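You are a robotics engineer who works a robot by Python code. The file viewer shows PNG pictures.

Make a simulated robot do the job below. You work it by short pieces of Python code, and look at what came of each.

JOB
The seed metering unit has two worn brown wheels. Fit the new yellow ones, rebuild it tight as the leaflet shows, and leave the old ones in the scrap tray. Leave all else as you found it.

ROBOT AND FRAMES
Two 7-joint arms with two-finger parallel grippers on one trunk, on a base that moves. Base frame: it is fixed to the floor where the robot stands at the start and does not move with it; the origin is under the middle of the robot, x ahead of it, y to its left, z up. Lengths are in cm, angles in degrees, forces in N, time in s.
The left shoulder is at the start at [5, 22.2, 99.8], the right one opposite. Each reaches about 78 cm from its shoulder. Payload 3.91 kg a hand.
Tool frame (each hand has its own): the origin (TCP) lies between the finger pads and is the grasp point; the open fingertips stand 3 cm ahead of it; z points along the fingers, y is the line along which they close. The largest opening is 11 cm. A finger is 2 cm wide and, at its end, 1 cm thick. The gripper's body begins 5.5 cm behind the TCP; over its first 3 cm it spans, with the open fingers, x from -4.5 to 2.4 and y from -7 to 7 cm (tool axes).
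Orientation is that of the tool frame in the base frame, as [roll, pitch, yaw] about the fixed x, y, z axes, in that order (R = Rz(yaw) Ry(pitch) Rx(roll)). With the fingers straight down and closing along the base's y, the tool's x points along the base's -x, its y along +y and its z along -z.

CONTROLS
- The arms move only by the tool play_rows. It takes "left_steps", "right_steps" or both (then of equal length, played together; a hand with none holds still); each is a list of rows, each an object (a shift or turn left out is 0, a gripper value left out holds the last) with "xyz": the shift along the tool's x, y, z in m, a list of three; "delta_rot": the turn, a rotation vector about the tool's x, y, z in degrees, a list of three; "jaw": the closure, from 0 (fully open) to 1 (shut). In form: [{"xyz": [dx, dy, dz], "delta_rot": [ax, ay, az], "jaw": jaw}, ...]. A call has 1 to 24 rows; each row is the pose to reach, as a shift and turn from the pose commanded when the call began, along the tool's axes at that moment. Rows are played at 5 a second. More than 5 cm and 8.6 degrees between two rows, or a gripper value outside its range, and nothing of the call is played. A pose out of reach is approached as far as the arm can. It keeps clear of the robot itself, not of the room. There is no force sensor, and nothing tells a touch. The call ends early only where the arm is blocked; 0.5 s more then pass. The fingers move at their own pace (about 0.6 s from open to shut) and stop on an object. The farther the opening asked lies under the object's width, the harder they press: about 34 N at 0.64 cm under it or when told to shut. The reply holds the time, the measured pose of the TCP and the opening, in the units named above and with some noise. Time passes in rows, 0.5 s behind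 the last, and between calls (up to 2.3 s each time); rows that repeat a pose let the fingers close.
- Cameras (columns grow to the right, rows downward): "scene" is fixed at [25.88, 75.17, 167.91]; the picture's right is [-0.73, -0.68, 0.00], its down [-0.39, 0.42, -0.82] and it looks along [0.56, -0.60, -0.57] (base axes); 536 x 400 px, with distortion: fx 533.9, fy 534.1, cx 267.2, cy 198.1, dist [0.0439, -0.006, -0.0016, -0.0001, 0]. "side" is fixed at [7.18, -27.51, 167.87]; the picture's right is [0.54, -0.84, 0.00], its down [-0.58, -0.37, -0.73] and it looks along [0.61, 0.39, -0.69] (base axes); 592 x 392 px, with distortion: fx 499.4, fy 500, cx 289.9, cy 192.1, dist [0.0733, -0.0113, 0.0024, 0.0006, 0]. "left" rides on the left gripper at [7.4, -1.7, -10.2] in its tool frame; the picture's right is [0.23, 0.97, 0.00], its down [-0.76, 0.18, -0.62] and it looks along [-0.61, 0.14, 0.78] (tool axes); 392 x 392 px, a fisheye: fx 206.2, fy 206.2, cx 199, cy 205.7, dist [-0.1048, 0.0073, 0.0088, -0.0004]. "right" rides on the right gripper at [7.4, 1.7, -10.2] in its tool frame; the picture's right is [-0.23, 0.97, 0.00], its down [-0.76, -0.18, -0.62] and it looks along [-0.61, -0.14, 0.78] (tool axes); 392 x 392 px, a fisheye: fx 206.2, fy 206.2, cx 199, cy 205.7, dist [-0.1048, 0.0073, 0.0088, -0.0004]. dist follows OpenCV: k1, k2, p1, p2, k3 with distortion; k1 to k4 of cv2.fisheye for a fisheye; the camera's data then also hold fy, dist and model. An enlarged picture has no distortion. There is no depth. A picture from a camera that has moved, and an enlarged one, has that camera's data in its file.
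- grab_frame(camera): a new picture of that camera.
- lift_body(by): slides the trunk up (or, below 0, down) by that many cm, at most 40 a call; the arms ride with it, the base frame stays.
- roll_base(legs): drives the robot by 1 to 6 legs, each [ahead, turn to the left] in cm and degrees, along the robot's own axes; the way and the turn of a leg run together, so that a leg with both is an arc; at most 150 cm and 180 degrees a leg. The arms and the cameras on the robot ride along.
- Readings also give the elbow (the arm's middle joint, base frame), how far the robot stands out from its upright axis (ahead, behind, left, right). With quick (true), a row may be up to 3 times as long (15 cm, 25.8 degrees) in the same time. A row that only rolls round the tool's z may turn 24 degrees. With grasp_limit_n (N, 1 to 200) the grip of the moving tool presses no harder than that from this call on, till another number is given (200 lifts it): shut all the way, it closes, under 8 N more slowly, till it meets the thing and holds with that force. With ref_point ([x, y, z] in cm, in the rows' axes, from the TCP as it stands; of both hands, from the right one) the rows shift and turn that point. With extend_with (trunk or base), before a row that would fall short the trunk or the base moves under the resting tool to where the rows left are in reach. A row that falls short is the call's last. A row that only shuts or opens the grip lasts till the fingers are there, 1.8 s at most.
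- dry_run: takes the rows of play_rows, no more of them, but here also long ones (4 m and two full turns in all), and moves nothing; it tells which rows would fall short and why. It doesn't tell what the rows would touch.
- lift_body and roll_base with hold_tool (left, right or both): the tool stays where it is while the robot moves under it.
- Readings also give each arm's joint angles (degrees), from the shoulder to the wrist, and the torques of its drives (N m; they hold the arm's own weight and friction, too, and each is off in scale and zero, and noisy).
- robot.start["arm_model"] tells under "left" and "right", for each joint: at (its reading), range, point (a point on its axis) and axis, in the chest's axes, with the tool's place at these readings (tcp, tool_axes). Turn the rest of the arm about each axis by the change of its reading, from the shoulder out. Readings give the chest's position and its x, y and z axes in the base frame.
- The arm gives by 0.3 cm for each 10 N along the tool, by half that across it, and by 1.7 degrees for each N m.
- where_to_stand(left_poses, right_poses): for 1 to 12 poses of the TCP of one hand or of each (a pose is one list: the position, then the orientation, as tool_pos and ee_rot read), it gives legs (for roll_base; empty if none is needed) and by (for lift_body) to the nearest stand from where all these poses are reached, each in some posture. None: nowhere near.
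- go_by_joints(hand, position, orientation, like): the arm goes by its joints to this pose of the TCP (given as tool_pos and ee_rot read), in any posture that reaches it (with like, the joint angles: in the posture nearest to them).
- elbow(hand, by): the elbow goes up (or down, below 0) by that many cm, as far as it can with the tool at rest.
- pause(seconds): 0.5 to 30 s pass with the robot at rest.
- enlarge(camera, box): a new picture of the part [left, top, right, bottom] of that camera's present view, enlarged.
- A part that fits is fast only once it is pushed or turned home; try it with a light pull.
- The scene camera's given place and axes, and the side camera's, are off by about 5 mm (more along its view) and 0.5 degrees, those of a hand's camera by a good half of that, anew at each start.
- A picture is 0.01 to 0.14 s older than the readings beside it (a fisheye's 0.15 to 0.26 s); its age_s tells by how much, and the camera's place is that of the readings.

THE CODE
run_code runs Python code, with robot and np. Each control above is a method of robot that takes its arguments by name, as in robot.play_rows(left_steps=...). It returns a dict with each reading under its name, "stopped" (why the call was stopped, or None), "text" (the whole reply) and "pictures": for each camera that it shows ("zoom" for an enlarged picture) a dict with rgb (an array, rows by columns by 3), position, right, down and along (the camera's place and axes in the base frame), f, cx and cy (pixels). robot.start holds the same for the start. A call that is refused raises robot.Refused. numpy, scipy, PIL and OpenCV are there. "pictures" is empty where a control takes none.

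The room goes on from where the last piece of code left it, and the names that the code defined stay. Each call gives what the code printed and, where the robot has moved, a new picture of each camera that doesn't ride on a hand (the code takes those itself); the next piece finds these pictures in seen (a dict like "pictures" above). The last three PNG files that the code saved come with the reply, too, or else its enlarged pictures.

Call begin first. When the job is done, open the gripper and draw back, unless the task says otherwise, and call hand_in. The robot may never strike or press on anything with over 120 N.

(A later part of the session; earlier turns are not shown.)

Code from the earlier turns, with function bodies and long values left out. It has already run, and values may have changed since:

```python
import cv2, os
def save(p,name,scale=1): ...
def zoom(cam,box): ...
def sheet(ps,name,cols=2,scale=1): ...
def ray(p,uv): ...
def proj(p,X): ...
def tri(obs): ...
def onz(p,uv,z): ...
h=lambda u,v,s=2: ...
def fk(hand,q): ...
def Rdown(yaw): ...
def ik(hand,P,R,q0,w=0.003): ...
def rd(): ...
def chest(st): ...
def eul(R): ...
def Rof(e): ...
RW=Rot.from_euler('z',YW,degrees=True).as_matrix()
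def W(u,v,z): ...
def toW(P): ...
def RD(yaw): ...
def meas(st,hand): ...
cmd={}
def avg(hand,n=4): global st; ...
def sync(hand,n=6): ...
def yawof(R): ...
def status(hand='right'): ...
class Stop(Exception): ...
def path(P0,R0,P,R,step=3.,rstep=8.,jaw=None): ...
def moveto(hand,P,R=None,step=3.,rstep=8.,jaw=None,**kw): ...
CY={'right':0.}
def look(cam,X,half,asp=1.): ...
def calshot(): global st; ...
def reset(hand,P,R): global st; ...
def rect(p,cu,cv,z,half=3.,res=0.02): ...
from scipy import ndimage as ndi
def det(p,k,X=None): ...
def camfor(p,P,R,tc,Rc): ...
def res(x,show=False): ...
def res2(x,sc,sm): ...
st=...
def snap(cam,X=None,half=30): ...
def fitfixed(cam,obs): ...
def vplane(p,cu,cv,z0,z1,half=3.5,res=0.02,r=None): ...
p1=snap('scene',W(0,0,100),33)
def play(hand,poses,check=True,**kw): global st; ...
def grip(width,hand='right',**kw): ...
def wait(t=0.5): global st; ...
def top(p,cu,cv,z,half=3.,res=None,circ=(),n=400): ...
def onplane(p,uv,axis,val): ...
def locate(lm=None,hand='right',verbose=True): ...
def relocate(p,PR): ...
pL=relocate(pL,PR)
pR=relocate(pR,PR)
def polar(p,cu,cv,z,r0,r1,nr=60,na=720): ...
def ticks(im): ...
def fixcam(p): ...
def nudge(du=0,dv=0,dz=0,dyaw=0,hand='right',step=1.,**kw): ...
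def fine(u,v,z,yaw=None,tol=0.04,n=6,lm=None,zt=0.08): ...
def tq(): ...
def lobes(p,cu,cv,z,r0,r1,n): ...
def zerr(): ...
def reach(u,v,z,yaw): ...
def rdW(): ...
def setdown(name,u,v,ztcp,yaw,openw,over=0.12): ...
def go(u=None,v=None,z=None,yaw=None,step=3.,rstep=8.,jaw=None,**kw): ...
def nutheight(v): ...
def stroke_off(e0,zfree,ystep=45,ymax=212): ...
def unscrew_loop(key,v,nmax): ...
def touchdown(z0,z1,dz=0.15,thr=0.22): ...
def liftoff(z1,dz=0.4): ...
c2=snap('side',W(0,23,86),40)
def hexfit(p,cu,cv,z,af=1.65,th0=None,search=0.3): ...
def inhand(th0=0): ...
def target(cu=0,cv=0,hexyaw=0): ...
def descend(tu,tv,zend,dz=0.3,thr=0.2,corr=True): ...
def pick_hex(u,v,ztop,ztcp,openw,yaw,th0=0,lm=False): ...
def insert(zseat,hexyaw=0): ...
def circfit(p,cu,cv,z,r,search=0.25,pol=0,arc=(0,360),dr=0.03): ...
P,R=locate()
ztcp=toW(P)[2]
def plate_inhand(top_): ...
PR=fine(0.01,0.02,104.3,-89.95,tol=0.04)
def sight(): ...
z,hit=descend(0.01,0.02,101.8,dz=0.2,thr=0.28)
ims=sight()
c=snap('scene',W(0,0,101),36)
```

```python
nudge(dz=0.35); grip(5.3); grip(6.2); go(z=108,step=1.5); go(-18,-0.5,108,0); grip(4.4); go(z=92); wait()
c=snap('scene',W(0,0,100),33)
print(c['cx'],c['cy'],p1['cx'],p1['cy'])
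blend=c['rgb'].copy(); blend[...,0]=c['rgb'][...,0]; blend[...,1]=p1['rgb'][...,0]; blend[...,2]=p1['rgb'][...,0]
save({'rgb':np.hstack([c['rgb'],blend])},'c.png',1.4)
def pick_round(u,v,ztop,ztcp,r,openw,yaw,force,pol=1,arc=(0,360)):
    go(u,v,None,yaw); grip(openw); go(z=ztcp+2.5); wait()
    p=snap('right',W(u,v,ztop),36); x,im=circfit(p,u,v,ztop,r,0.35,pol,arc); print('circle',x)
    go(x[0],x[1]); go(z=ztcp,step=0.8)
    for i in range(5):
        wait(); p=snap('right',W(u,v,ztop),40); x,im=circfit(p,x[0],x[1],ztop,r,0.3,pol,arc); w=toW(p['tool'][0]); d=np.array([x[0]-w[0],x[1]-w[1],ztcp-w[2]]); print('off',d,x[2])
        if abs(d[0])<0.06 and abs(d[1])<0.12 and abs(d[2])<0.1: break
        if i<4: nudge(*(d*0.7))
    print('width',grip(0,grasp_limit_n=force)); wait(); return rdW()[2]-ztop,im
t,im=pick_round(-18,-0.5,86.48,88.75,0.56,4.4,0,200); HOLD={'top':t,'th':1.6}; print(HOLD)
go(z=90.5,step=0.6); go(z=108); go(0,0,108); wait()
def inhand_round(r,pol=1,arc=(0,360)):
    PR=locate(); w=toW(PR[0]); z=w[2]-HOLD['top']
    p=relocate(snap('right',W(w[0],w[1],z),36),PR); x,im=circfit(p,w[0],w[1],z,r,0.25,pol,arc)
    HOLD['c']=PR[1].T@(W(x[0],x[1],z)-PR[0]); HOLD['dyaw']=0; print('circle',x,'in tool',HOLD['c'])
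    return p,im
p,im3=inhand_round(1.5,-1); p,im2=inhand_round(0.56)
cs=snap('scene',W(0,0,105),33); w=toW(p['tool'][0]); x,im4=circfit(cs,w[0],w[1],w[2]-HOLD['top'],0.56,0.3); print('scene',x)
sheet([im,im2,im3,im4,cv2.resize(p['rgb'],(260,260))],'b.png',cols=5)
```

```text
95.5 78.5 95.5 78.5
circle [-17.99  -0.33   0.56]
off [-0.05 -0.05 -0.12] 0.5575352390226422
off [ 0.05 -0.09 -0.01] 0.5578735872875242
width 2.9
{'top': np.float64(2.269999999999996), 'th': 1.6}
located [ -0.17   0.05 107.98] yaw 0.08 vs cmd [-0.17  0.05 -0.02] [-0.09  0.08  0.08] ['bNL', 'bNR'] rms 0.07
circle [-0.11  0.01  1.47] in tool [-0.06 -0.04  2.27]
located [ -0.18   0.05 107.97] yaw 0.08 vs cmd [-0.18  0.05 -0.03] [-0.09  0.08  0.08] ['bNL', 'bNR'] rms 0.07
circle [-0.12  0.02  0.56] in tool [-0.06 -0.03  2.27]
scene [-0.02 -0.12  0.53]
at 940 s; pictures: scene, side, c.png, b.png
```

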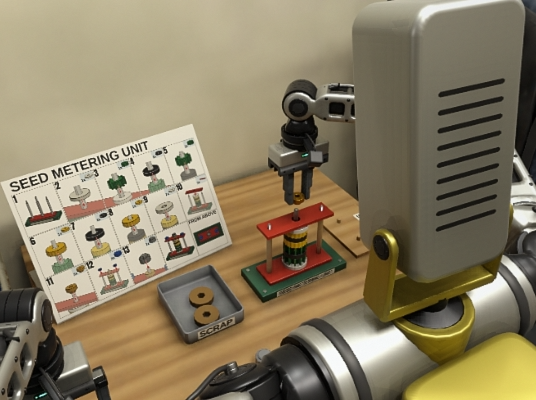

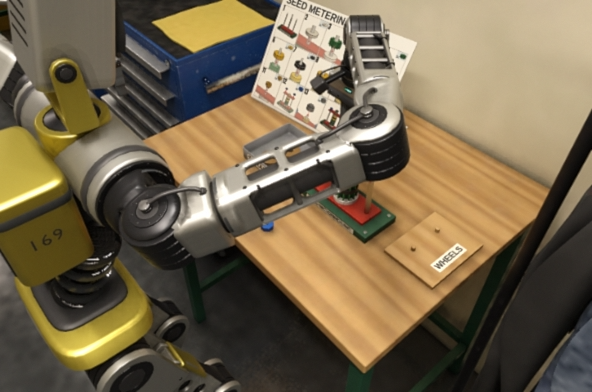

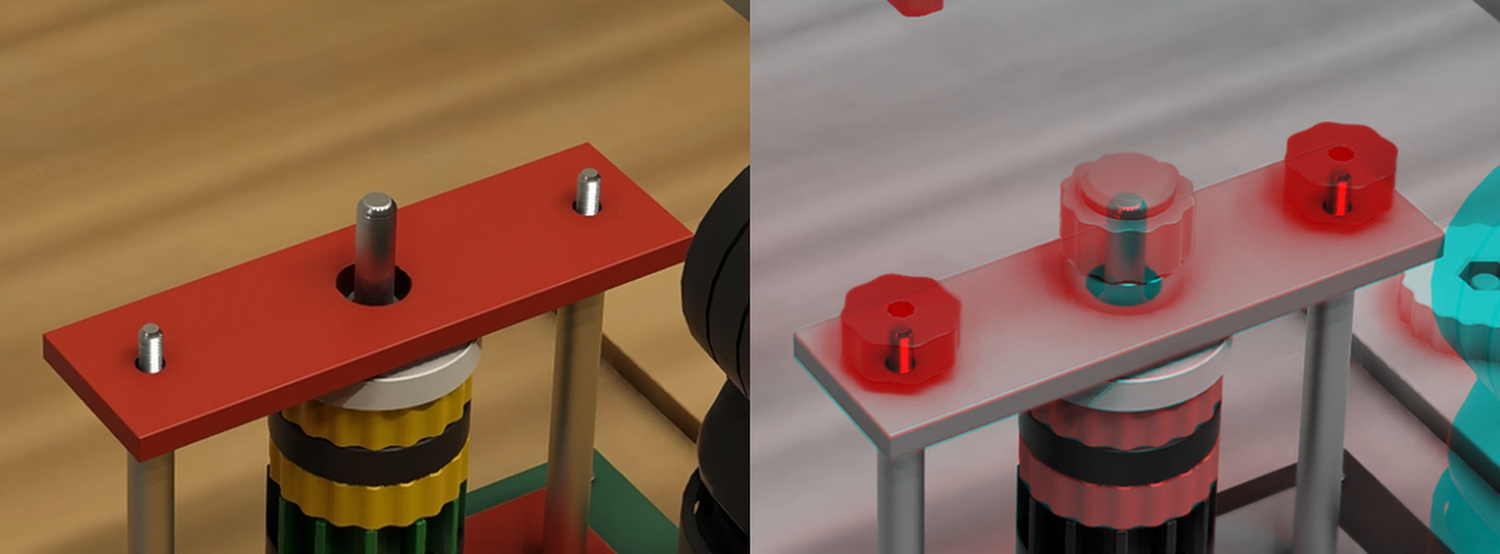

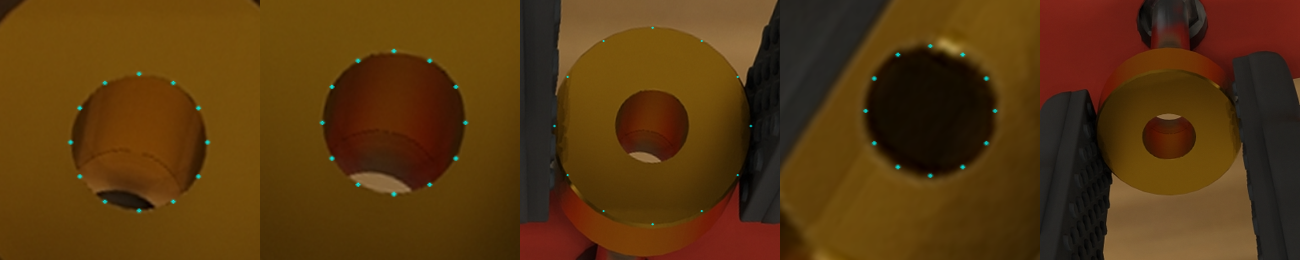

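```python
def inhand2(r,pol=1,rs=None):
    PR=locate(); w=toW(PR[0]); z=w[2]-HOLD['top']
    p=relocate(snap('right',W(w[0],w[1],z),36),PR); x,im=circfit(p,w[0],w[1],z,r,0.25,pol)
    cs=snap('scene',W(w[0],w[1],z),33); y,im2=circfit(cs,w[0],w[1],z,rs or r,0.4,pol)
    X,e=tri([(p,proj(p,W(x[0],x[1],z))[0]),(cs,proj(cs,W(y[0],y[1],z))[0])])
    c=PR[1].T@(X-PR[0]); print('hand',x,'scene',y,'tri',toW(X),e,'in tool',c)
    return c,[im,im2]
go(yaw=-30); wait()
c_,ims=inhand2(0.56); HOLD['c']=c_; HOLD['top']=c_[2]; HOLD['th']=1.65; HOLD['dyaw']=30
tu,tv,ty=target(); bot=HOLD['top']+HOLD['th']; print(tu,tv,ty)
fine(tu,tv,102.8+bot,ty,tol=0.05)
z,hit=descend(tu,tv,99.0+bot,dz=0.25,thr=0.28); print('top at',z-HOLD['top'],hit)
sheet(ims+[cv2.resize(snap('right',W(0,0,101),45)['rgb'],(260,260))],'b.png',cols=3); save(snap('scene',W(0,0,100),33),'c.png',1.4)
```

```text
located [ -0.08   0.05 107.91] yaw -29.85 vs cmd [-0.08  0.05 -0.09] [0.02 0.21 0.15] ['bNL', 'bNR'] rms 0.13
hand [-0.05  0.    0.56] scene [ 0.01 -0.02  0.53] tri [ -0.09   0.04 105.72] [0.01, 0.01] in tool [-0.01 -0.01  2.18]
2.7898086040311135e-06 0.01029540627170715 -30
fine 2 err [ 0.   -0.01 -0.02] yaw err -0.23 tilt [0.02 0.19 0.  ] cmd [ -0.01  -0.03 106.74]
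[(0.01, 0.03, 106.39, -0.1, 11.43), (-0.0, 0.02, 106.05, -0.19, 11.68), (-0.02, -0.01, 105.84, -0.15, 10.89), (0.0, -0.02, 105.54, -0.2, 11.31), (-0.02, -0.04, 105.35, -0.14, 11.2), (0.02, 0.03, 105.13, -0.11, 11.36), (0.05, 0.04, 104.87, -0.11, 11.19), (0.04, 0.04, 104.65, -0.09, 11.34), (0.06, 0.05, 104.44, -0.05, 10.94), (-0.02, 0.06, 104.18, -0.06, 10.85), (-0.01, 0.01, 103.82, -0.17, 11.54), (-0.01, 0.03, 103.56, -0.17, 11.4), (0.01, 0.03, 103.34, -0.15, 11.37), (0.0, 0.02, 103.12, -0.12, 11.16), (-0.02, 0.01, 103.06, 0.07, 10.33), (-0.04, 0.0, 103.07, 0.33, 8.14)]
top at 100.88769204183653 True
at 961 s; pictures: scene, side, b.png, c.png
```

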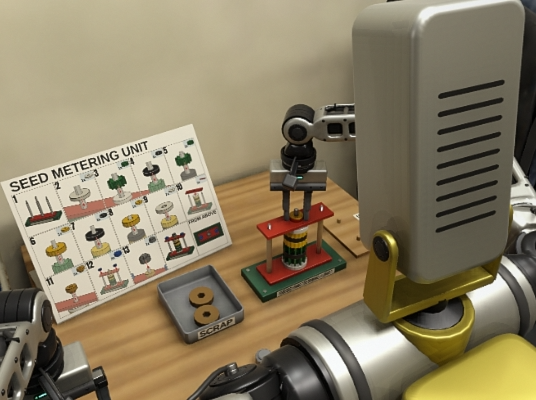

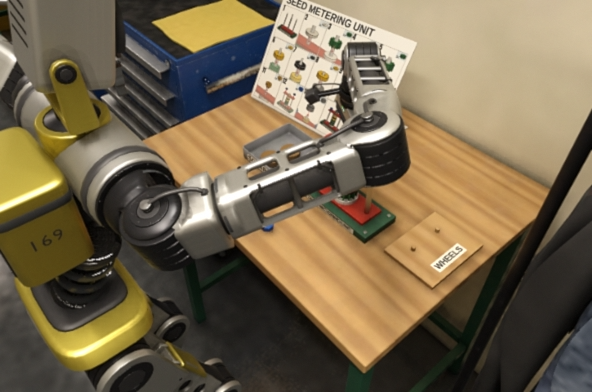

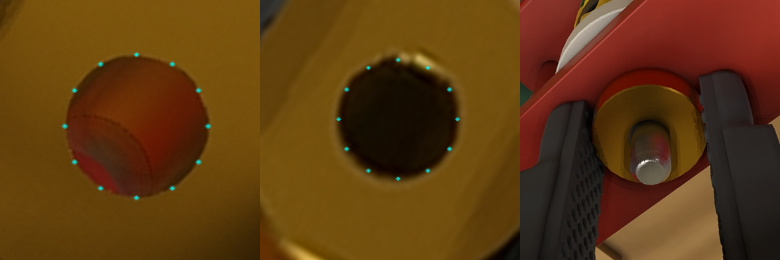

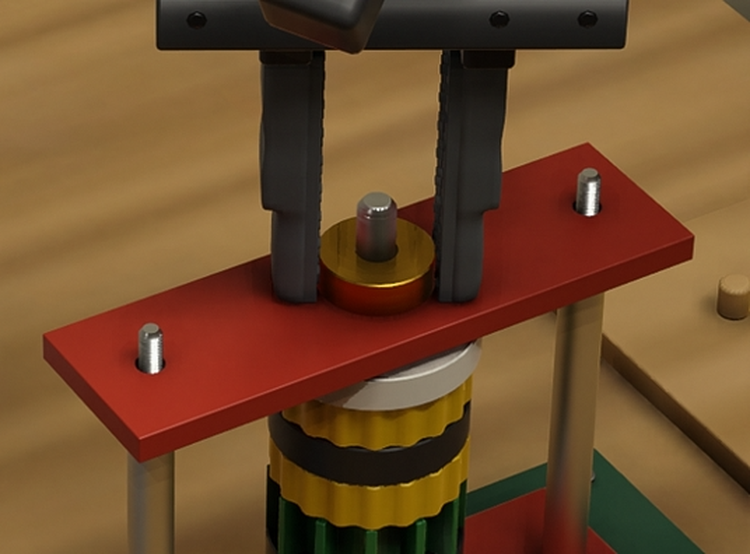

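```python
nudge(dz=-0.3); print(tq()); nudge(dz=0.55); grip(3.4); grip(4.4); go(z=108,step=1.5); go(-18,6,108,0); go(z=92); wait()
c=snap('scene',W(0,0,100),33); ims0=[vplane(c,0,0,99,104,half=2.5,r=1.5,res=0.0125),vplane(c2 if False else p1,0,0,99,104,half=2.5,r=1.5,res=0.0125)]
t,im=pick_round(-18,6,86.5,88.25,0.32,4.2,0,200); HOLD={'top':t,'th':1.6}; print(HOLD)
go(z=90.5,step=0.6); go(z=108); go(0,-6.52,108,-30); go(z=105.5); wait()
c_,ims=inhand2(0.32); HOLD['c']=c_; HOLD['top']=c_[2]
sheet(ims0+[im]+ims,'b.png',cols=5)
```

```text
[ 5.46 -1.22  1.89  0.03  0.   -0.06 -0.07]
circle [-18.09   6.08   0.33]
off [0.12 0.03 0.12] 0.33067835861933625
off [-0.01  0.   -0.02] 0.3317148665627575
width 2.87
{'top': np.float64(1.769999999999996), 'th': 1.6}
located [ -0.08  -6.46 105.23] yaw -30.05 vs cmd [-0.08  0.06 -0.27] [ 0.12  0.01 -0.05] ['bNL', 'bNR'] rms 0.23
hand [-0.1  -6.46  0.33] scene [-0.12 -6.42  0.32] tri [ -0.07  -6.47 103.41] [0.02, 0.02] in tool [-0.01 -0.    1.81]
at 981 s; pictures: scene, side
```

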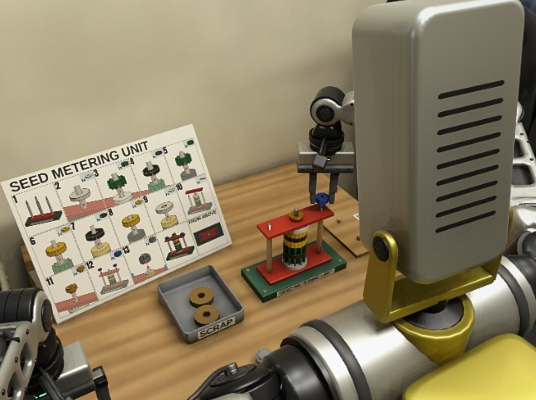

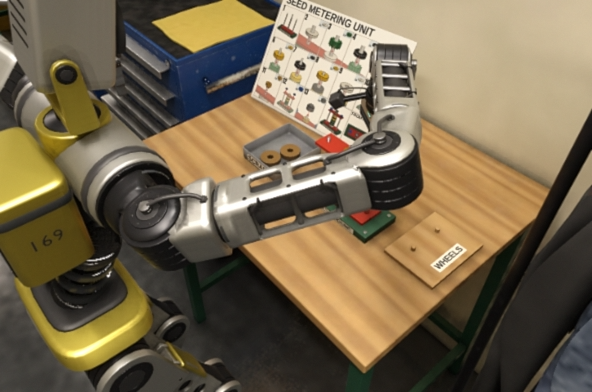

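```python
def place_nut(v,y0=210):
    go(yaw=y0,rstep=20); HOLD['dyaw']=-y0; tu,tv,ty=target(0,v); 
    fine(tu,tv,102.85+HOLD['top'],ty,tol=0.04,n=8)
    z,hit=descend(tu,tv,101.5+HOLD['top'],dz=0.15,thr=0.22); print('nut top at',z-HOLD['top'],hit); return z-HOLD['top']
zt=place_nut(-6.52)
ims=[snap('scene',W(0,-6.5,101),33)['rgb'][:,70:466],snap('right',W(0,-6.52,102),45)]
def stroke_on(ymin=-105,ystep=45,pitch=0.1,tmax=0.2):
    log=[]
    while CY['right']>ymin+1:
        y=max(CY['right']-ystep,ymin); c=toW(cmd['right'][0]); go(z=c[2]-pitch*(CY['right']-y)/360,yaw=y,rstep=6); t=tq()[6]; lag=(yawof(meas(st,'right')[1])-y+180)%360-180
        w,e=zerr(); log.append((round(y),round(float(w[2]),2),round(float(e[2]),2),float(t),round(lag,1)))
        if t>tmax: break
    print(log)
if abs(zt-101.92)<0.12:
    stroke_on(); ims.append(snap('right',W(0,-6.52,102),45))
sheet(ims,'c.png',cols=3)
```

```text
fine 4 err [-0.01  0.02  0.02] yaw err 0.18 tilt [-0.01  0.19 -0.  ] cmd [  0.01  -6.65 104.73]
[(0.05, -6.53, 104.51, -0.07, 10.81), (0.05, -6.53, 104.43, -0.0, 10.99), (0.11, -6.62, 104.28, -0.01, 11.17), (0.06, -6.57, 104.13, -0.0, 11.09), (-0.05, -6.56, 103.89, -0.09, 10.65), (0.0, -6.52, 103.72, -0.12, 11.25), (0.01, -6.52, 103.71, 0.03, 10.17), (0.0, -6.54, 103.7, 0.17, 8.95)]
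nut top at 101.89151046353301 True
[(165, 103.72, 0.2, 0.0, np.float64(-0.1)), (120, 103.69, 0.19, 0.01, np.float64(0.2)), (75, 103.68, 0.18, -0.01, np.float64(0.1)), (30, 103.67, 0.18, 0.08, np.float64(-0.2)), (-15, 103.67, 0.2, 0.03, np.float64(0.1)), (-60, 103.63, 0.18, 0.08, np.float64(-0.1)), (-105, 103.63, 0.18, 0.03, np.float64(0.1))]
at 1015 s; pictures: scene, side, c.png
```

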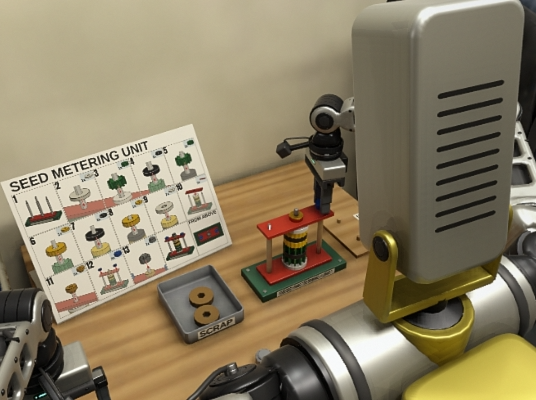

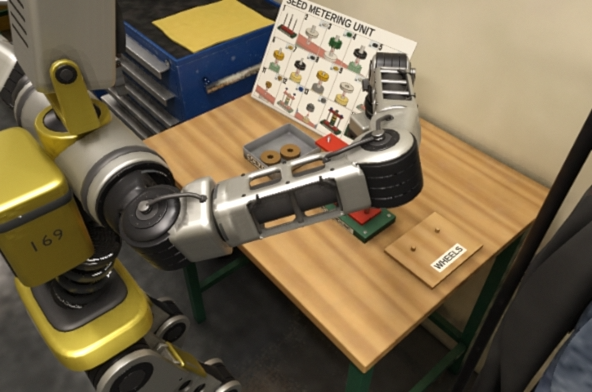

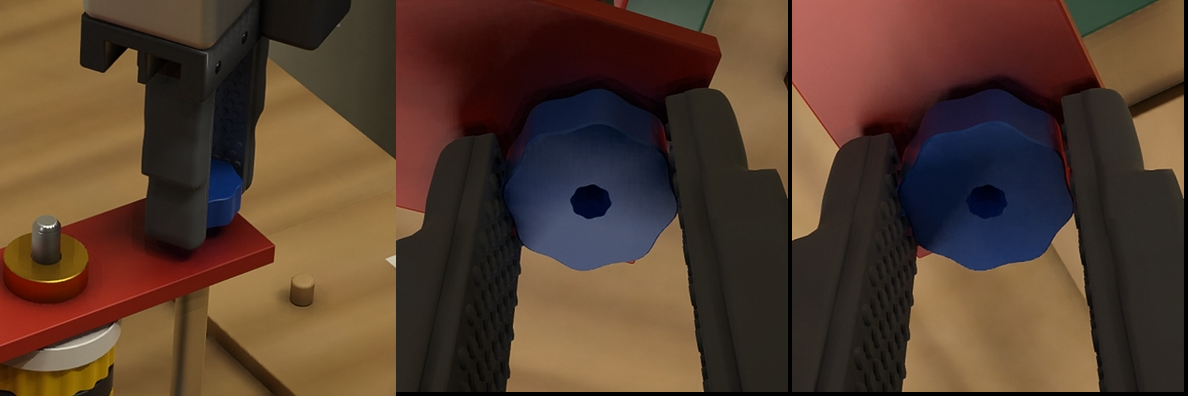

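```python
on={'R':315}
def regrip_on(v,y0=210):
    nudge(dz=0.2); grip(4.2); go(yaw=-30,rstep=20); wait(); nh=nutheight(v); print('nut top',nh)
    go(yaw=y0,rstep=20); fine(0,v,nh[2]+1.8,y0,tol=0.05); print('w',grip(0)); nudge(dz=-0.15); return nh[2]
for k in range(3):
    regrip_on(-6.52); stroke_on(ystep=80); on['R']+=210-CY['right']; print(on)
regrip_on(-6.52)
def tighten(step=10,ymin=-105,tmax=0.3):
    log=[]; y0=CY['right']
    while CY['right']>ymin+1:
        go(yaw=max(CY['right']-step,ymin),rstep=3); t=[tq()[6]]; wait(0.5); t.append(tq()[6]); lag=(yawof(meas(st,'right')[1])-CY['right']+180)%360-180
        log.append((round(y0-CY['right']),round(float(np.mean(t)),2),round(float(lag),1)))
        if np.mean(t)>tmax: break
    print(log)
go(yaw=120,rstep=6); print(tq()); on['R']+=90
tighten(8,tmax=0.25)
sheet([snap('scene',W(0,-6.5,101),33)['rgb'][:,70:466],snap('right',W(0,-6.52,101.5),45)],'c.png')
```

```text
nut top [ -0.01  -6.53 101.81]
fine 1 err [-0.05 -0.01 -0.04] yaw err 0.01 tilt [-0.01 -0.01 -0.  ] cmd [ -0.02  -6.5  103.75]
w 2.87
[(130, 103.65, 0.07, -0.01, np.float64(-0.4)), (50, 103.63, 0.07, 0.01, np.float64(0.0)), (-30, 103.6, 0.07, 0.04, np.float64(0.0)), (-105, 103.57, 0.06, 0.03, np.float64(-0.1))]
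{'R': np.float64(630.0)}
nut top [ -0.01  -6.53 101.72]
fine 5 err [0.01 0.04 0.08] yaw err -0.01 tilt [-0.36  0.01  0.  ] cmd [ -0.07  -6.58 103.64]
w 2.87
[(130, 103.38, -0.08, 0.03, np.float64(-0.3)), (50, 103.35, -0.09, 0.03, np.float64(-0.2)), (-30, 103.35, -0.07, 0.03, np.float64(-0.2)), (-105, 103.31, -0.09, 0.04, np.float64(-0.1))]
{'R': np.float64(945.0)}
nut top [ -0.01  -6.53 101.64]
fine 0 err [ 0.02 -0.01 -0.06] yaw err -0.08 tilt [ 0.06 -0.17 -0.  ] cmd [ -0.07  -6.58 103.6 ]
w 2.88
[(130, 103.48, 0.05, 0.01, np.float64(0.0)), (50, 103.46, 0.05, 0.01, np.float64(-0.3)), (-30, 103.44, 0.06, 0.04, np.float64(-0.3)), (-105, 103.4, 0.04, 0.04, np.float64(-0.2))]
{'R': np.float64(1260.0)}
nut top [ -0.01  -6.53 101.54]
fine 1 err [0.02 0.03 0.07] yaw err 0.17 tilt [-0.19  0.1   0.  ] cmd [ -0.06  -6.54 103.45]
w 2.87
[10.87 -0.04  4.89 -1.02 -0.57  0.19  0.03]
[(8, 0.03, 0.0), (16, -0.02, 0.1), (24, -0.02, 0.1), (32, -0.01, 0.1), (40, -0.06, 0.3), (48, 0.0, 0.2), (56, 0.04, -0.3), (64, 0.06, 0.0), (72, 0.05, -0.1), (80, 0.04, 0.3), (88, 0.09, 0.1), (96, 0.07, -0.1), (104, 0.07, 0.3), (112, 0.07, 0.1), (120, 0.09, 0.1), (128, 0.14, 0.2), (136, 0.1, 0.2), (144, 0.12, 0.2), (152, 0.12, 0.2), (160, 0.22, 0.3), (168, 0.16, 0.5), (176, 0.18, 0.1), (184, 0.17, 0.4), (192, 0.16, 0.1), (200, 0.21, 0.5), (208, 0.17, 0.2), (216, 0.01, 0.3), (224, 0.24, 0.4)]
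at 1140 s; pictures: scene, side, c.png
```

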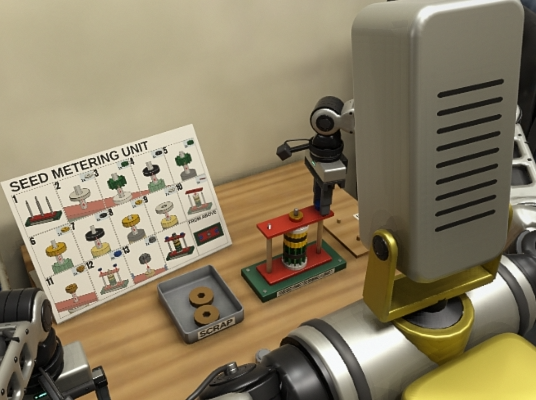

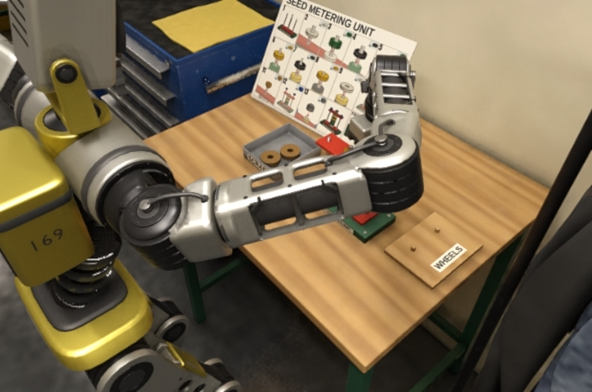

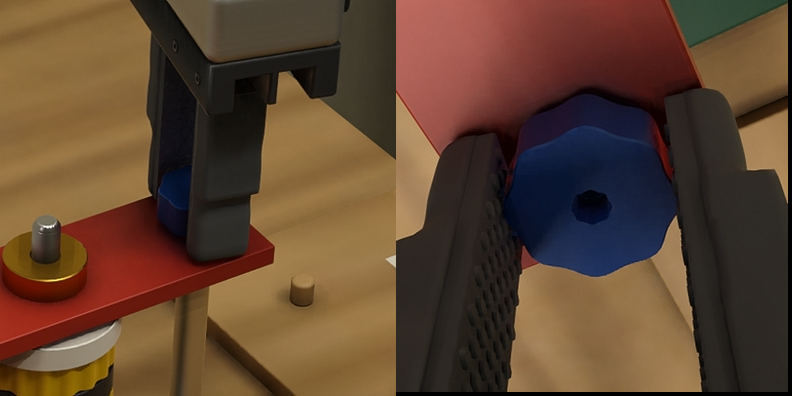

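```python
nudge(dz=0.1); grip(4.2); wait(); 
PR=locate(); p=relocate(snap('right',W(0,-6.52,101.5),40),PR); polR=ticks(polar(p,0,-6.52,101.48,1.1,1.7,80,1200)); print(CY)
go(yaw=-30,rstep=20); go(z=108); go(-18,12,108,0); go(z=93); wait(); print('nut top',nutheight(-6.52))
c=snap('scene',W(0,0,100),33)
blend=c['rgb'].copy(); blend[...,0]=c['rgb'].sum(2)//2; blend[...,1]=p1['rgb'].sum(2)//2; blend[...,2]=blend[...,1]
a=np.hstack([cv2.resize(x[60:220,370:520],(400,427),interpolation=cv2.INTER_CUBIC) for x in (p1['rgb'],c['rgb'],blend)])
save({'rgb':np.vstack([a,polR])},'c.png')
```

```text
located [  0.02  -6.48 103.39] yaw -103.89 vs cmd [ 0.08  0.06 -0.02] [-0.1   0.02  0.11] ['bFL', 'bFR'] rms 0.06
{'right': np.float64(-104.0)}
nut top None
at 1149 s; pictures: scene, side, c.png
```

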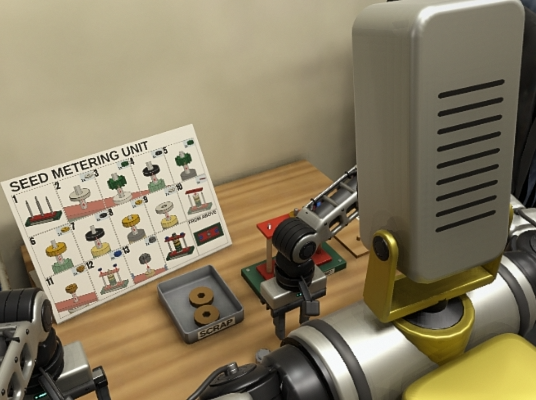

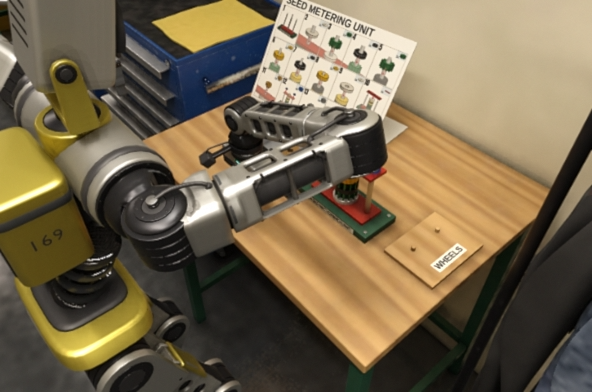

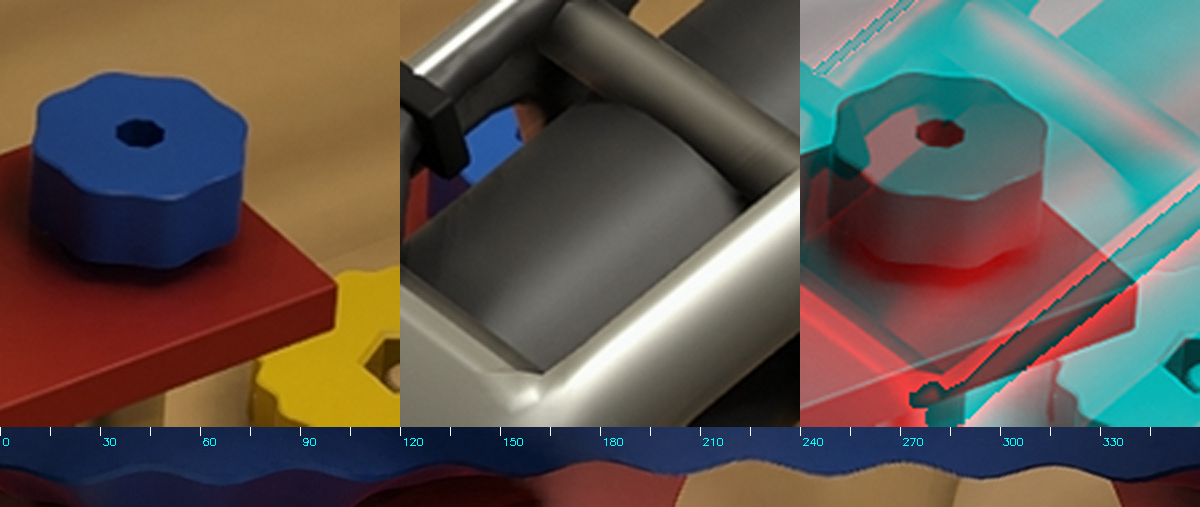

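```python
def lobefit(p,cu,cv,z,n=8,r0=1.42,a=0.05):
    res=0.01; half=r0+0.5; im,uu,vv=rect(p,cu,cv,z,half,res); g=np.log(cv2.GaussianBlur(im.astype(np.float32),(0,0),1.5)+8); N_=g.shape[0]; c=(N_-1)/2
    th=np.radians(np.arange(0,360,2.)); d=np.c_[np.cos(th),np.sin(th)]
    def samp(q): return np.stack([ndi.map_coordinates(g[...,i],[c-q[:,0]/res,c-q[:,1]/res],order=1,mode='nearest') for i in range(3)],1)
    def score(x):
        r_=x[3]-a*np.cos(n*(th-np.radians(x[2]))); S_=lambda o: samp(x[:2]+d*(r_+o)[:,None])
        return np.mean(np.sqrt(np.linalg.norm(S_(0.02)-S_(-0.02),axis=1)+1e-3))-np.mean(np.sqrt(np.linalg.norm(S_(-0.12)-S_(-0.05),axis=1)+1e-3))
    from scipy.optimize import minimize
    G=np.arange(-0.12,0.13,0.04); best=sorted([(score(np.array([a_,b_,ph,r0])),a_,b_,ph) for a_ in G for b_ in G for ph in np.arange(0,360/n,45/n)],reverse=True)
    rs=[]
    for b in best[:3]:
        x0=np.array([b[1],b[2],b[3],r0]); r_=minimize(lambda x:-score(x),x0,method='Nelder-Mead',options={'initial_simplex':np.vstack([x0,x0+np.diag([.02,.02,2,.02])]),'xatol':1e-2,'fatol':1e-5}); rs.append((r_.fun,r_.x))
    f,x=min(rs,key=lambda t:t[0]); return np.array([cu+x[0],cv+x[1],x[2]%(360/n),x[3]])
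print('orig R',lobefit(pR,0,-6.52,101.51),'orig L',lobefit(pL,0,6.52,101.51),'now R',lobefit(p,0,-6.52,101.48))
t,im=pick_round(-18.05,11.9,86.5,88.25,0.32,4.2,0,200); HOLD={'top':t,'th':1.6}; print(HOLD)
go(z=90.5,step=0.6); go(z=108); go(0,6.52,108,-30); go(z=105.5); wait(); print('R nut top',nutheight(-6.52))
c_,ims=inhand2(0.32); HOLD['c']=c_; HOLD['top']=c_[2]
zt=place_nut(6.52)
def phase(v,z):
    PR=locate(verbose=False); p=relocate(snap('right',W(0,v,z),40),PR); return lobefit(p,0,v,z)[2]
print('phase',phase(6.52,zt))
if abs(zt-101.92)<0.12:
    stroke_on(); on['L']=315; print('phase',phase(6.52,zt-0.09))
sheet([snap('scene',W(0,6.5,101),33)['rgb'][:,70:466],snap('right',W(0,6.52,101.8),45)],'c.png')
```

```text
orig R [-0.03 -6.5   5.63  1.43] orig L [-0.    6.52  5.78  1.42] now R [ 0.03 -6.5   0.2   1.44]
circle [-18.02  12.03   0.33]
off [-0.01  0.04 -0.02] 0.32971705684957864
width 2.9
{'top': np.float64(1.769999999999996), 'th': 1.6}
R nut top [ -0.01  -6.53 101.48]
located [  0.05   6.45 105.53] yaw -29.74 vs cmd [ 0.05 -0.07  0.03] [-0.18 -0.01  0.26] ['bNL', 'bNR', 'bFL'] rms 0.21
hand [0.04 6.45 0.33] scene [0.01 6.47 0.32] tri [  0.06   6.44 103.72] [0.01, 0.01] in tool [-0.01  0.    1.81]
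fine 3 err [ 0.   -0.02 -0.  ] yaw err 0.16 tilt [-0.04 -0.06 -0.  ] cmd [ -0.07   6.52 104.79]
[(-0.04, 6.43, 104.51, -0.12, 11.63), (0.01, 6.54, 104.39, -0.09, 11.74), (-0.07, 6.58, 104.4, 0.06, 11.21), (-0.02, 6.62, 104.21, 0.02, 11.49), (0.01, 6.6, 103.99, -0.05, 11.42), (0.01, 6.53, 103.74, -0.14, 11.38), (0.01, 6.53, 103.74, 0.01, 11.07), (0.02, 6.54, 103.74, 0.15, 10.38)]
nut top at 101.92883380060661 True
phase 29.84038695603062
[(165, 103.76, 0.19, 0.0, np.float64(0.2)), (120, 103.75, 0.19, 0.08, np.float64(0.1)), (75, 103.68, 0.13, 0.01, np.float64(-0.1)), (30, 103.69, 0.16, -0.01, np.float64(-0.1)), (-15, 103.67, 0.15, -0.05, np.float64(0.1)), (-60, 103.67, 0.16, 0.01, np.float64(-0.0)), (-105, 103.64, 0.15, -0.02, np.float64(0.0))]
phase 30.81557315537788
at 1192 s; pictures: scene, side, c.png
```

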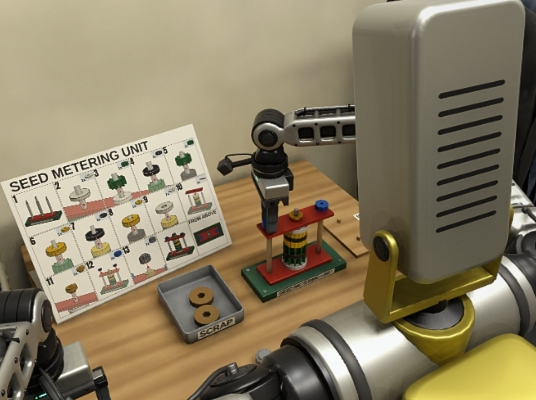

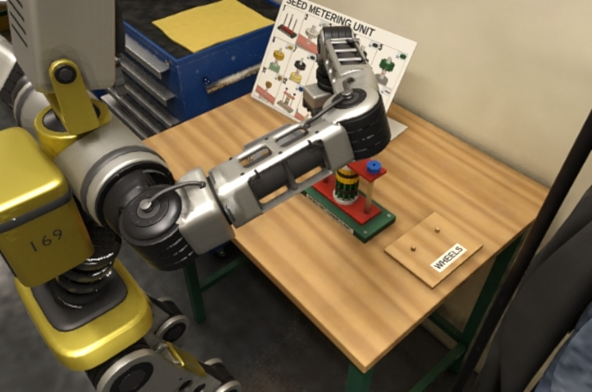

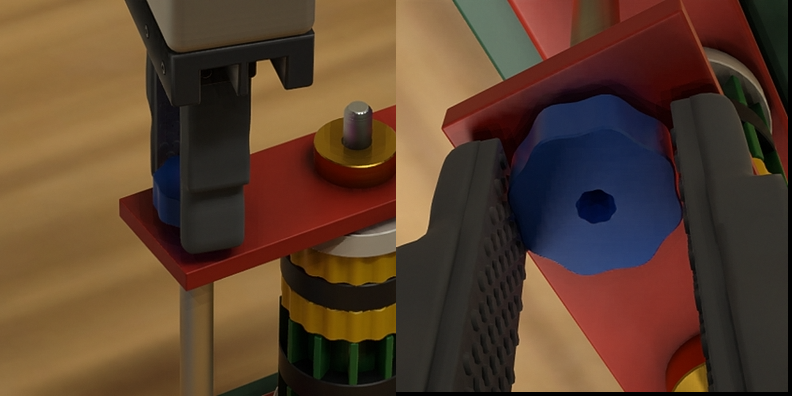

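```python
for k in range(3):
    regrip_on(6.52); stroke_on(ystep=105); on['L']+=210-CY['right']; print(on)
regrip_on(6.52)
def tighten2(v,z,step=10,ymin=-105,tmax=0.3,n=8,slipmax=12,fit=None):
    log=[]; y0=CY['right']; per=360/n; f=fit or (lambda: phase(v,z)); wait(); rel0=f()-yawof(meas(st,'right')[1]); slip=0; last=rel0
    while CY['right']>ymin+1:
        go(yaw=max(CY['right']-step,ymin),rstep=3); t=[tq()[6]]; wait(0.5); t.append(tq()[6]); wait(0.5); t.append(tq()[6])
        rel=f()-yawof(meas(st,'right')[1]); slip+=(rel-last+per/2)%per-per/2; last=rel
        log.append((round(y0-CY['right']),round(float(np.mean(t)),2),round(float(slip),1),st['right_width']))
        if np.mean(t)>tmax or slip>slipmax: break
    print(log); return slip
go(yaw=90,rstep=6); print(tq()); on['L']+=120
tighten2(6.52,101.5,step=12)
```

```text
nut top [ -0.     6.52 101.84]
fine 2 err [-0.    0.    0.01] yaw err -0.02 tilt [ 0.05  0.12 -0.  ] cmd [ -0.14   6.54 103.71]
w 2.89
[(105, 103.63, 0.1, 0.04, np.float64(0.1)), (0, 103.5, -0.0, 0.04, np.float64(-0.2)), (-105, 103.5, 0.03, -0.03, np.float64(-0.3))]
{'R': np.float64(1350.0), 'L': np.float64(630.0)}
nut top [ -0.     6.52 101.75]
fine 5 err [-0.01  0.04  0.03] yaw err 0.02 tilt [0.16 0.08 0.  ] cmd [ -0.1    6.44 103.62]
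w 2.88
[(105, 103.57, 0.13, 0.04, np.float64(-0.3)), (0, 103.42, 0.01, 0.02, np.float64(-0.2)), (-105, 103.43, 0.04, 0.01, np.float64(-0.1))]
{'R': np.float64(1350.0), 'L': np.float64(945.0)}
nut top [  0.     6.52 101.66]
fine 0 err [ 0.01  0.02 -0.01] yaw err 0.03 tilt [ 0.03  0.11 -0.  ] cmd [ -0.1    6.44 103.58]
w 2.89
[(105, 103.5, 0.1, 0.05, np.float64(0.1)), (0, 103.35, -0.02, -0.02, np.float64(-0.1)), (-105, 103.34, 0.0, -0.01, np.float64(-0.3))]
{'R': np.float64(1350.0), 'L': np.float64(1260.0)}
nut top [ -0.     6.52 101.57]
fine 5 err [-0.07 -0.05  0.04] yaw err 0.12 tilt [-0.11  0.16  0.  ] cmd [ -0.09   6.48 103.42]
w 2.88
[ 9.87 -2.01  4.51  0.48  0.7   0.46 -0.01]
[(12, 0.02, -0.0, 2.88), (24, 0.04, 0.1, 2.88), (36, 0.01, 0.6, 2.88), (48, 0.08, 0.4, 2.88), (60, 0.06, 0.2, 2.88), (72, 0.07, 0.5, 2.88), (84, 0.08, 0.7, 2.88), (96, 0.12, 0.9, 2.88), (108, 0.11, 1.1, 2.88), (120, 0.12, 1.2, 2.88), (132, 0.15, 2.1, 2.88), (144, 0.13, 8.9, 2.83), (156, 0.17, 11.8, 2.84), (168, 0.18, 12.2, 2.84)]
at 1308 s; pictures: scene, side, 7029_zoom.png, 7031_zoom.png, 7033_zoom.png
```

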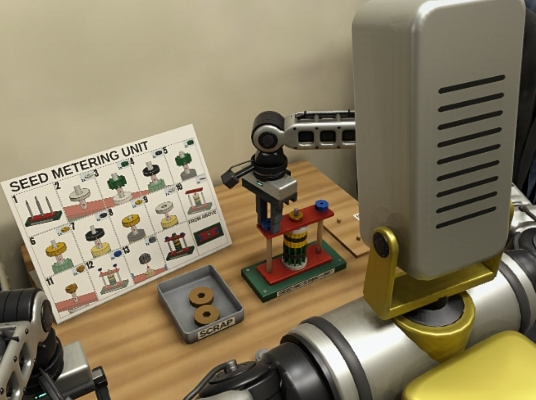

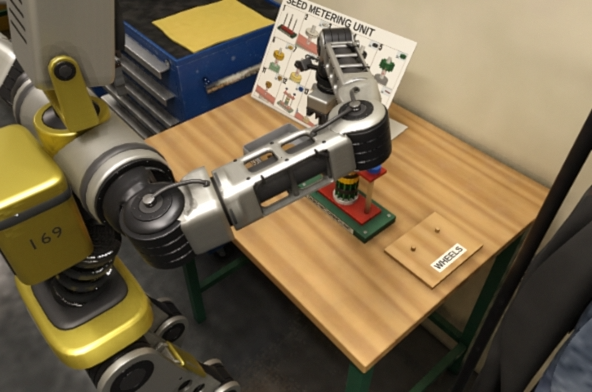

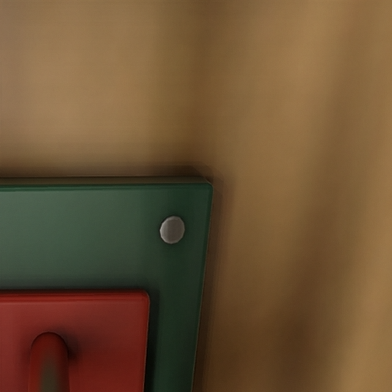

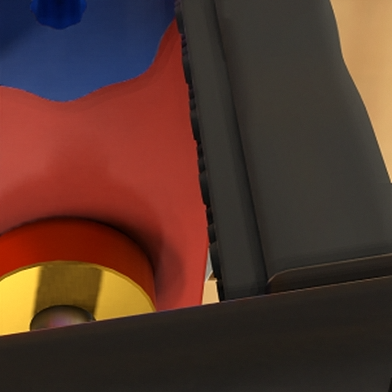

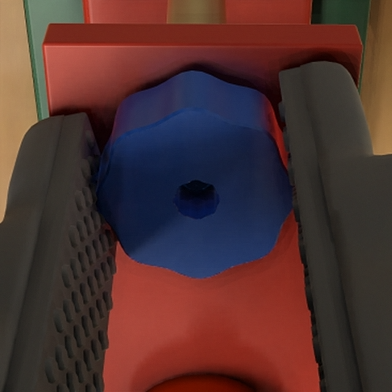

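```python
tighten2(6.52,101.5,step=9,slipmax=10,tmax=0.24)
ph1=phase(6.52,101.5)
nudge(dz=0.1); grip(4.2); wait(2); print('phase held',ph1,'released',phase(6.52,101.5))
go(yaw=-30,rstep=20); go(z=108); wait(); print('tops',nutheight(6.52),nutheight(-6.52)); go(0,0,108,0); wait(); print('phases',phase(6.52,101.49),phase(-6.52,101.48))
go(-18,18,108,0); grip(4.7); go(z=91); wait()
p=snap('right',W(-18,18,86.6),36); x=lobefit(p,-18,18,86.55,12,1.62,0.05); print(x)
sheet([top(p,x[0],x[1],86.55,2.5,circ=[1.68]),snap('scene',W(0,0,100),33)],'c.png')
```

```text
[(9, 0.19, 1.1, 2.84), (18, 0.17, 2.1, 2.84), (27, 0.15, 2.3, 2.84)]
phase held 44.79862873952129 released 44.446329473434915
tops [ -0.     6.52 101.51] [ -0.01  -6.53 101.48]
phases 44.2694067579198 0.10798381695582873
[-18.1   18.11   0.06   1.61]
at 1327 s; pictures: scene, side, c.png
```

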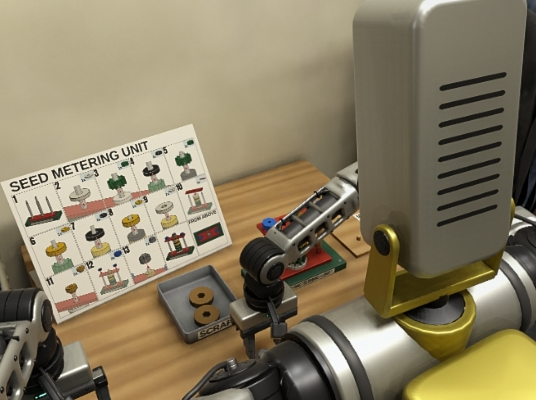

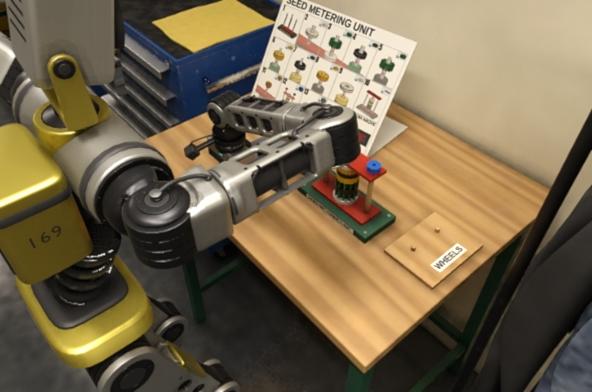

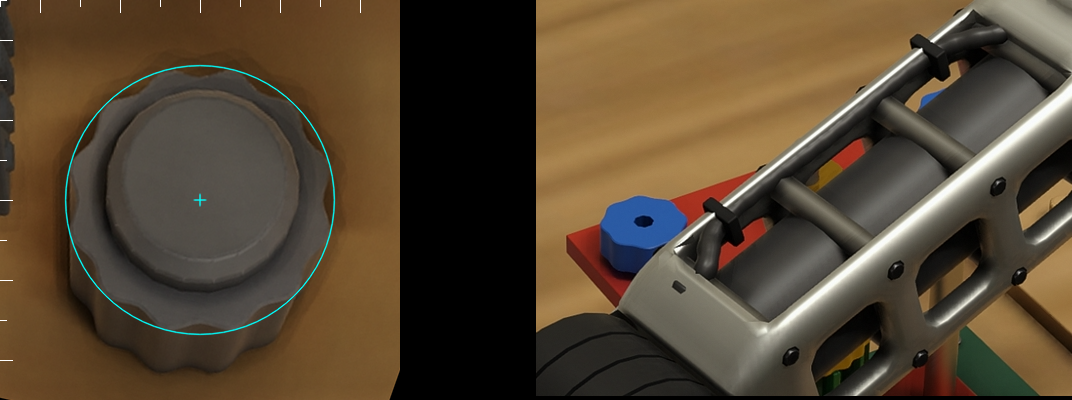

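```python
go(z=108)
for v,ph in ((6.52,44.3),(-6.52,0.1)):
    y=(ph+22.5)%45-22.5
    go(0,v,108,y); grip(4.2); go(z=103.6,step=1.5); fine(0,v,103.3,y,tol=0.05); print('w',grip(0)); w0,e=zerr(); t0=tq()
    nudge(dz=0.35); nudge(dz=0.35); w1,e=zerr(); print('pull: hand rose %.2f of 0.70'%(w1[2]-w0[2]),tq()-t0)
    nudge(dz=-0.7); wait()
    log=[]
    for k in range(4):
        go(yaw=CY['right']-3,rstep=1); t=[tq()[6]]; wait(); t.append(tq()[6]); log.append((round(float(np.mean(t)),2),round(float(phase(v,101.5)),1)))
    print('further turn',log)
    grip(4.2); go(z=108,step=1.5); go(yaw=-30); wait(); print('top',nutheight(v))
save(snap('scene',W(0,0,100),33),'c.png')
```

```text
fine 2 err [ 0.01 -0.04  0.01] yaw err 0.16 tilt [-0.08  0.18  0.  ] cmd [ -0.04   6.47 103.37]
w 2.89
pull: hand rose -0.00 of 0.70 [ 4.53 -0.86  3.24 -1.02 -0.16  0.41 -0.01]
further turn [(0.22, 43.9), (0.21, 42.5), (0.2, 41.5), (0.18, 41.1)]
top [  0.     6.52 101.51]
fine 3 err [-0.04 -0.03 -0.03] yaw err -0.10 tilt [-0.21  0.07  0.  ] cmd [  0.    -6.48 103.46]
w 2.89
pull: hand rose 0.00 of 0.70 [ 6.16  0.76  3.61 -1.18 -0.51 -0.33 -0.04]
further turn [(0.17, 43.8), (0.22, 42.6), (0.14, 41.4), (0.14, 40.7)]
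top [ -0.01  -6.53 101.49]
at 1368 s; pictures: scene, side, c.png
```

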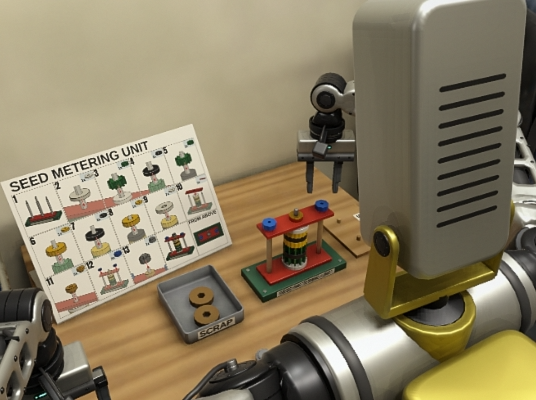

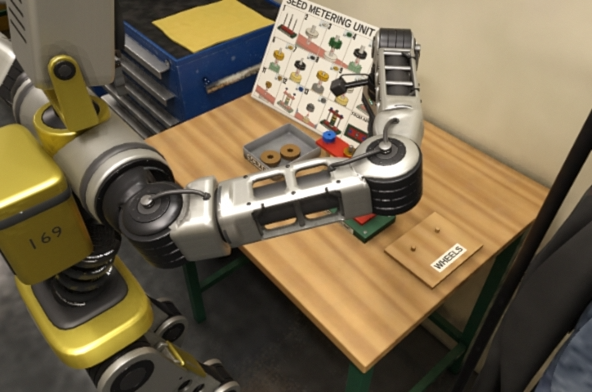

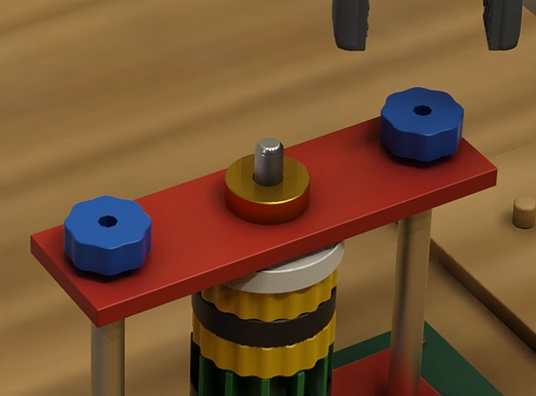

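```python
go(-18.1,18.11,108,0); grip(4.7); go(z=90); go(z=88.22,step=0.8)
x=np.array([-18.1,18.11])
for i in range(5):
    wait(); p=snap('right',W(x[0],x[1],86.55),42); x=lobefit(p,x[0],x[1],86.55,12,1.62,0.05); w=toW(p['tool'][0]); d=np.array([x[0]-w[0],x[1]-w[1],88.22-w[2]]); print('off',d,x[2:])
    if abs(d[0])<0.06 and abs(d[1])<0.12 and abs(d[2])<0.1: break
    if i<4: nudge(*(d*0.7))
print(grip(0)); wait(); HOLD={'top':rdW()[2]-86.55,'th':1.6}; print(HOLD)
go(z=90.5,step=0.6); go(z=108); go(0,0,108,-30); go(z=107); wait()
PR=locate(); w=toW(PR[0]); z=w[2]-HOLD['top']
p=relocate(snap('right',W(w[0],w[1],z),42),PR); cs=snap('scene',W(w[0],w[1],z),33)
x=lobefit(p,w[0],w[1],z,12,1.62,0.05); y=lobefit(cs,w[0],w[1],z,12,1.62,0.05)
X,e=tri([(p,proj(p,W(x[0],x[1],z))[0]),(cs,proj(cs,W(y[0],y[1],z))[0])]); c_=PR[1].T@(X-PR[0]); print(x,y,toW(X),e,'in tool',c_)
y0=lobefit(p1,0,0,102.6,12,1.62,0.05); o,d=ray(p1,proj(p1,W(y0[0],y0[1],102.6))[0]); a=toW(o); d=d@RW; t=-(a[0]*d[0]+a[1]*d[1])/(d[0]**2+d[1]**2); print('original knurl top',y0,a+t*d)
sheet([top(p,x[0],x[1],z,2.2,circ=[1.68]),top(cs,y[0],y[1],z,2.2,circ=[1.68]),top(p1,y0[0],y0[1],102.6,2.2,circ=[1.68])],'c.png',cols=3)
```

```text
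off [ 0.06  0.01 -0.01] [0.29 1.62]
3.2
{'top': np.float64(1.6899999999999977), 'th': 1.6}
located [  0.05  -0.07 107.07] yaw -29.90 vs cmd [ 0.05 -0.07  0.07] [-0.04 -0.32  0.1 ] ['bNL', 'bNR'] rms 0.10
[ 0.13 -0.11 29.72  1.6 ] [ 0.08 -0.07  0.34  1.59] [  0.18  -0.15 105.29] [0.01, 0.01] in tool [-0.14 -0.    1.78]
original knurl top [ 0.03 -0.04 29.97  1.63] [ -0.01  -0.01 102.63]
at 1383 s; pictures: scene, side, c.png
```

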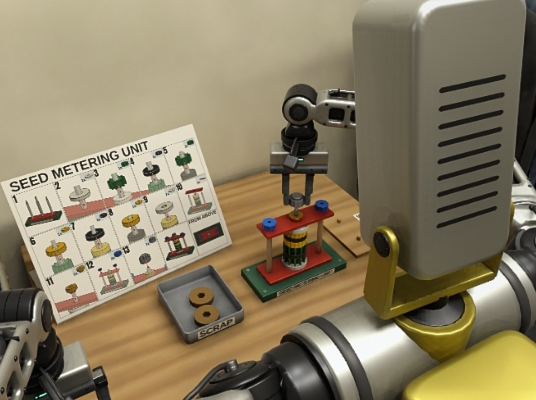

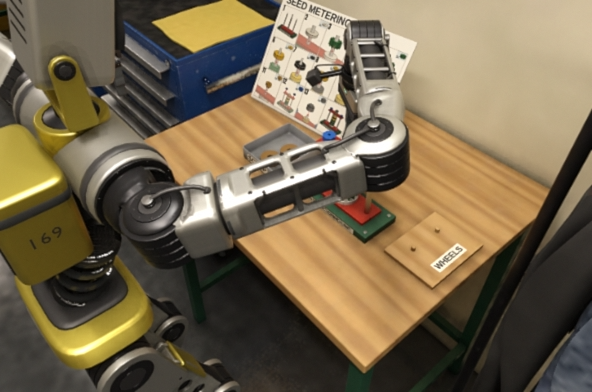

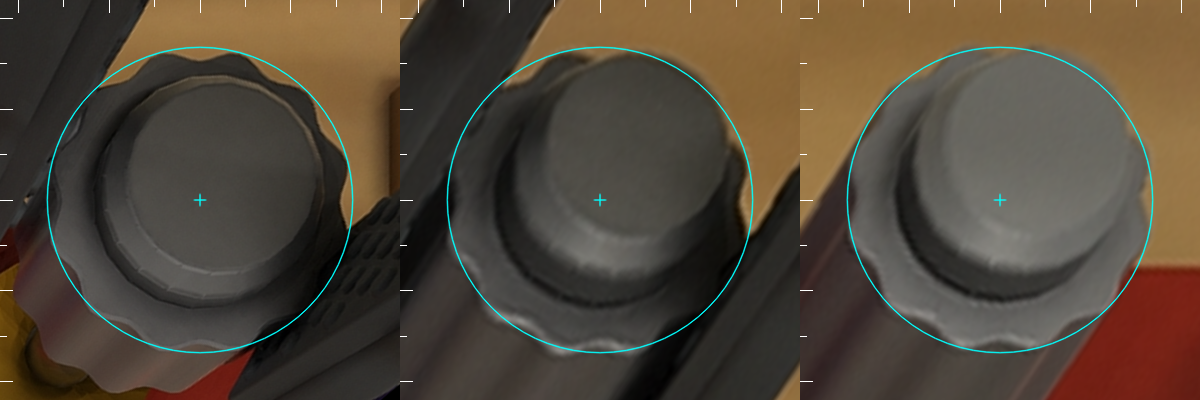

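```python
HOLD['c']=c_; HOLD['top']=c_[2]; HOLD['dyaw']=30
tu,tv,ty=target(); print(tu,tv,ty)
fine(tu,tv,104.45+HOLD['top'],ty,tol=0.04,n=8)
z,hit=descend(tu,tv,102.3+HOLD['top'],dz=0.2,thr=0.3); print('knurl top at',z-HOLD['top'],hit)
def capheight(z=102.65):
    cs=snap('scene',W(0,0,z),33); y0=lobefit(cs,0,0,z,12,1.62,0.05); o,d=ray(cs,proj(cs,W(y0[0],y0[1],z))[0]); a=toW(o); d=d@RW; t=-(a[0]*d[0]+a[1]*d[1])/(d[0]**2+d[1]**2); return a+t*d,y0[2]
print(capheight(z-HOLD['top']))
c=snap('scene',W(0,0,102),33)
sheet([vplane(p1,0,0,99,105,half=2.5,r=1.65,res=0.0125),vplane(c,0,0,99,105,half=2.5,r=1.65,res=0.0125),c],'c.png',cols=3)
```

```text
-0.12044400520860157 0.07342386307384059 -30
fine 7 err [0.05 0.03 0.03] yaw err -0.11 tilt [-0.05 -0.31  0.  ] cmd [ -0.22   0.06 106.21]
[(-0.17, 0.06, 105.97, -0.05, 11.48), (-0.11, 0.13, 105.74, -0.07, 11.25), (-0.12, 0.12, 105.52, -0.09, 11.41), (-0.14, 0.1, 105.45, 0.04, 11.27), (-0.13, 0.11, 105.35, 0.14, 10.33), (-0.14, 0.14, 105.29, 0.28, 9.97), (-0.11, 0.04, 105.08, 0.27, 10.03), (-0.13, 0.06, 105.0, 0.39, 9.15)]
knurl top at 103.22459056268325 True
(array([ -0.  ,  -0.  , 103.24]), np.float64(29.750141852854544))
at 1399 s; pictures: scene, side, c.png
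```

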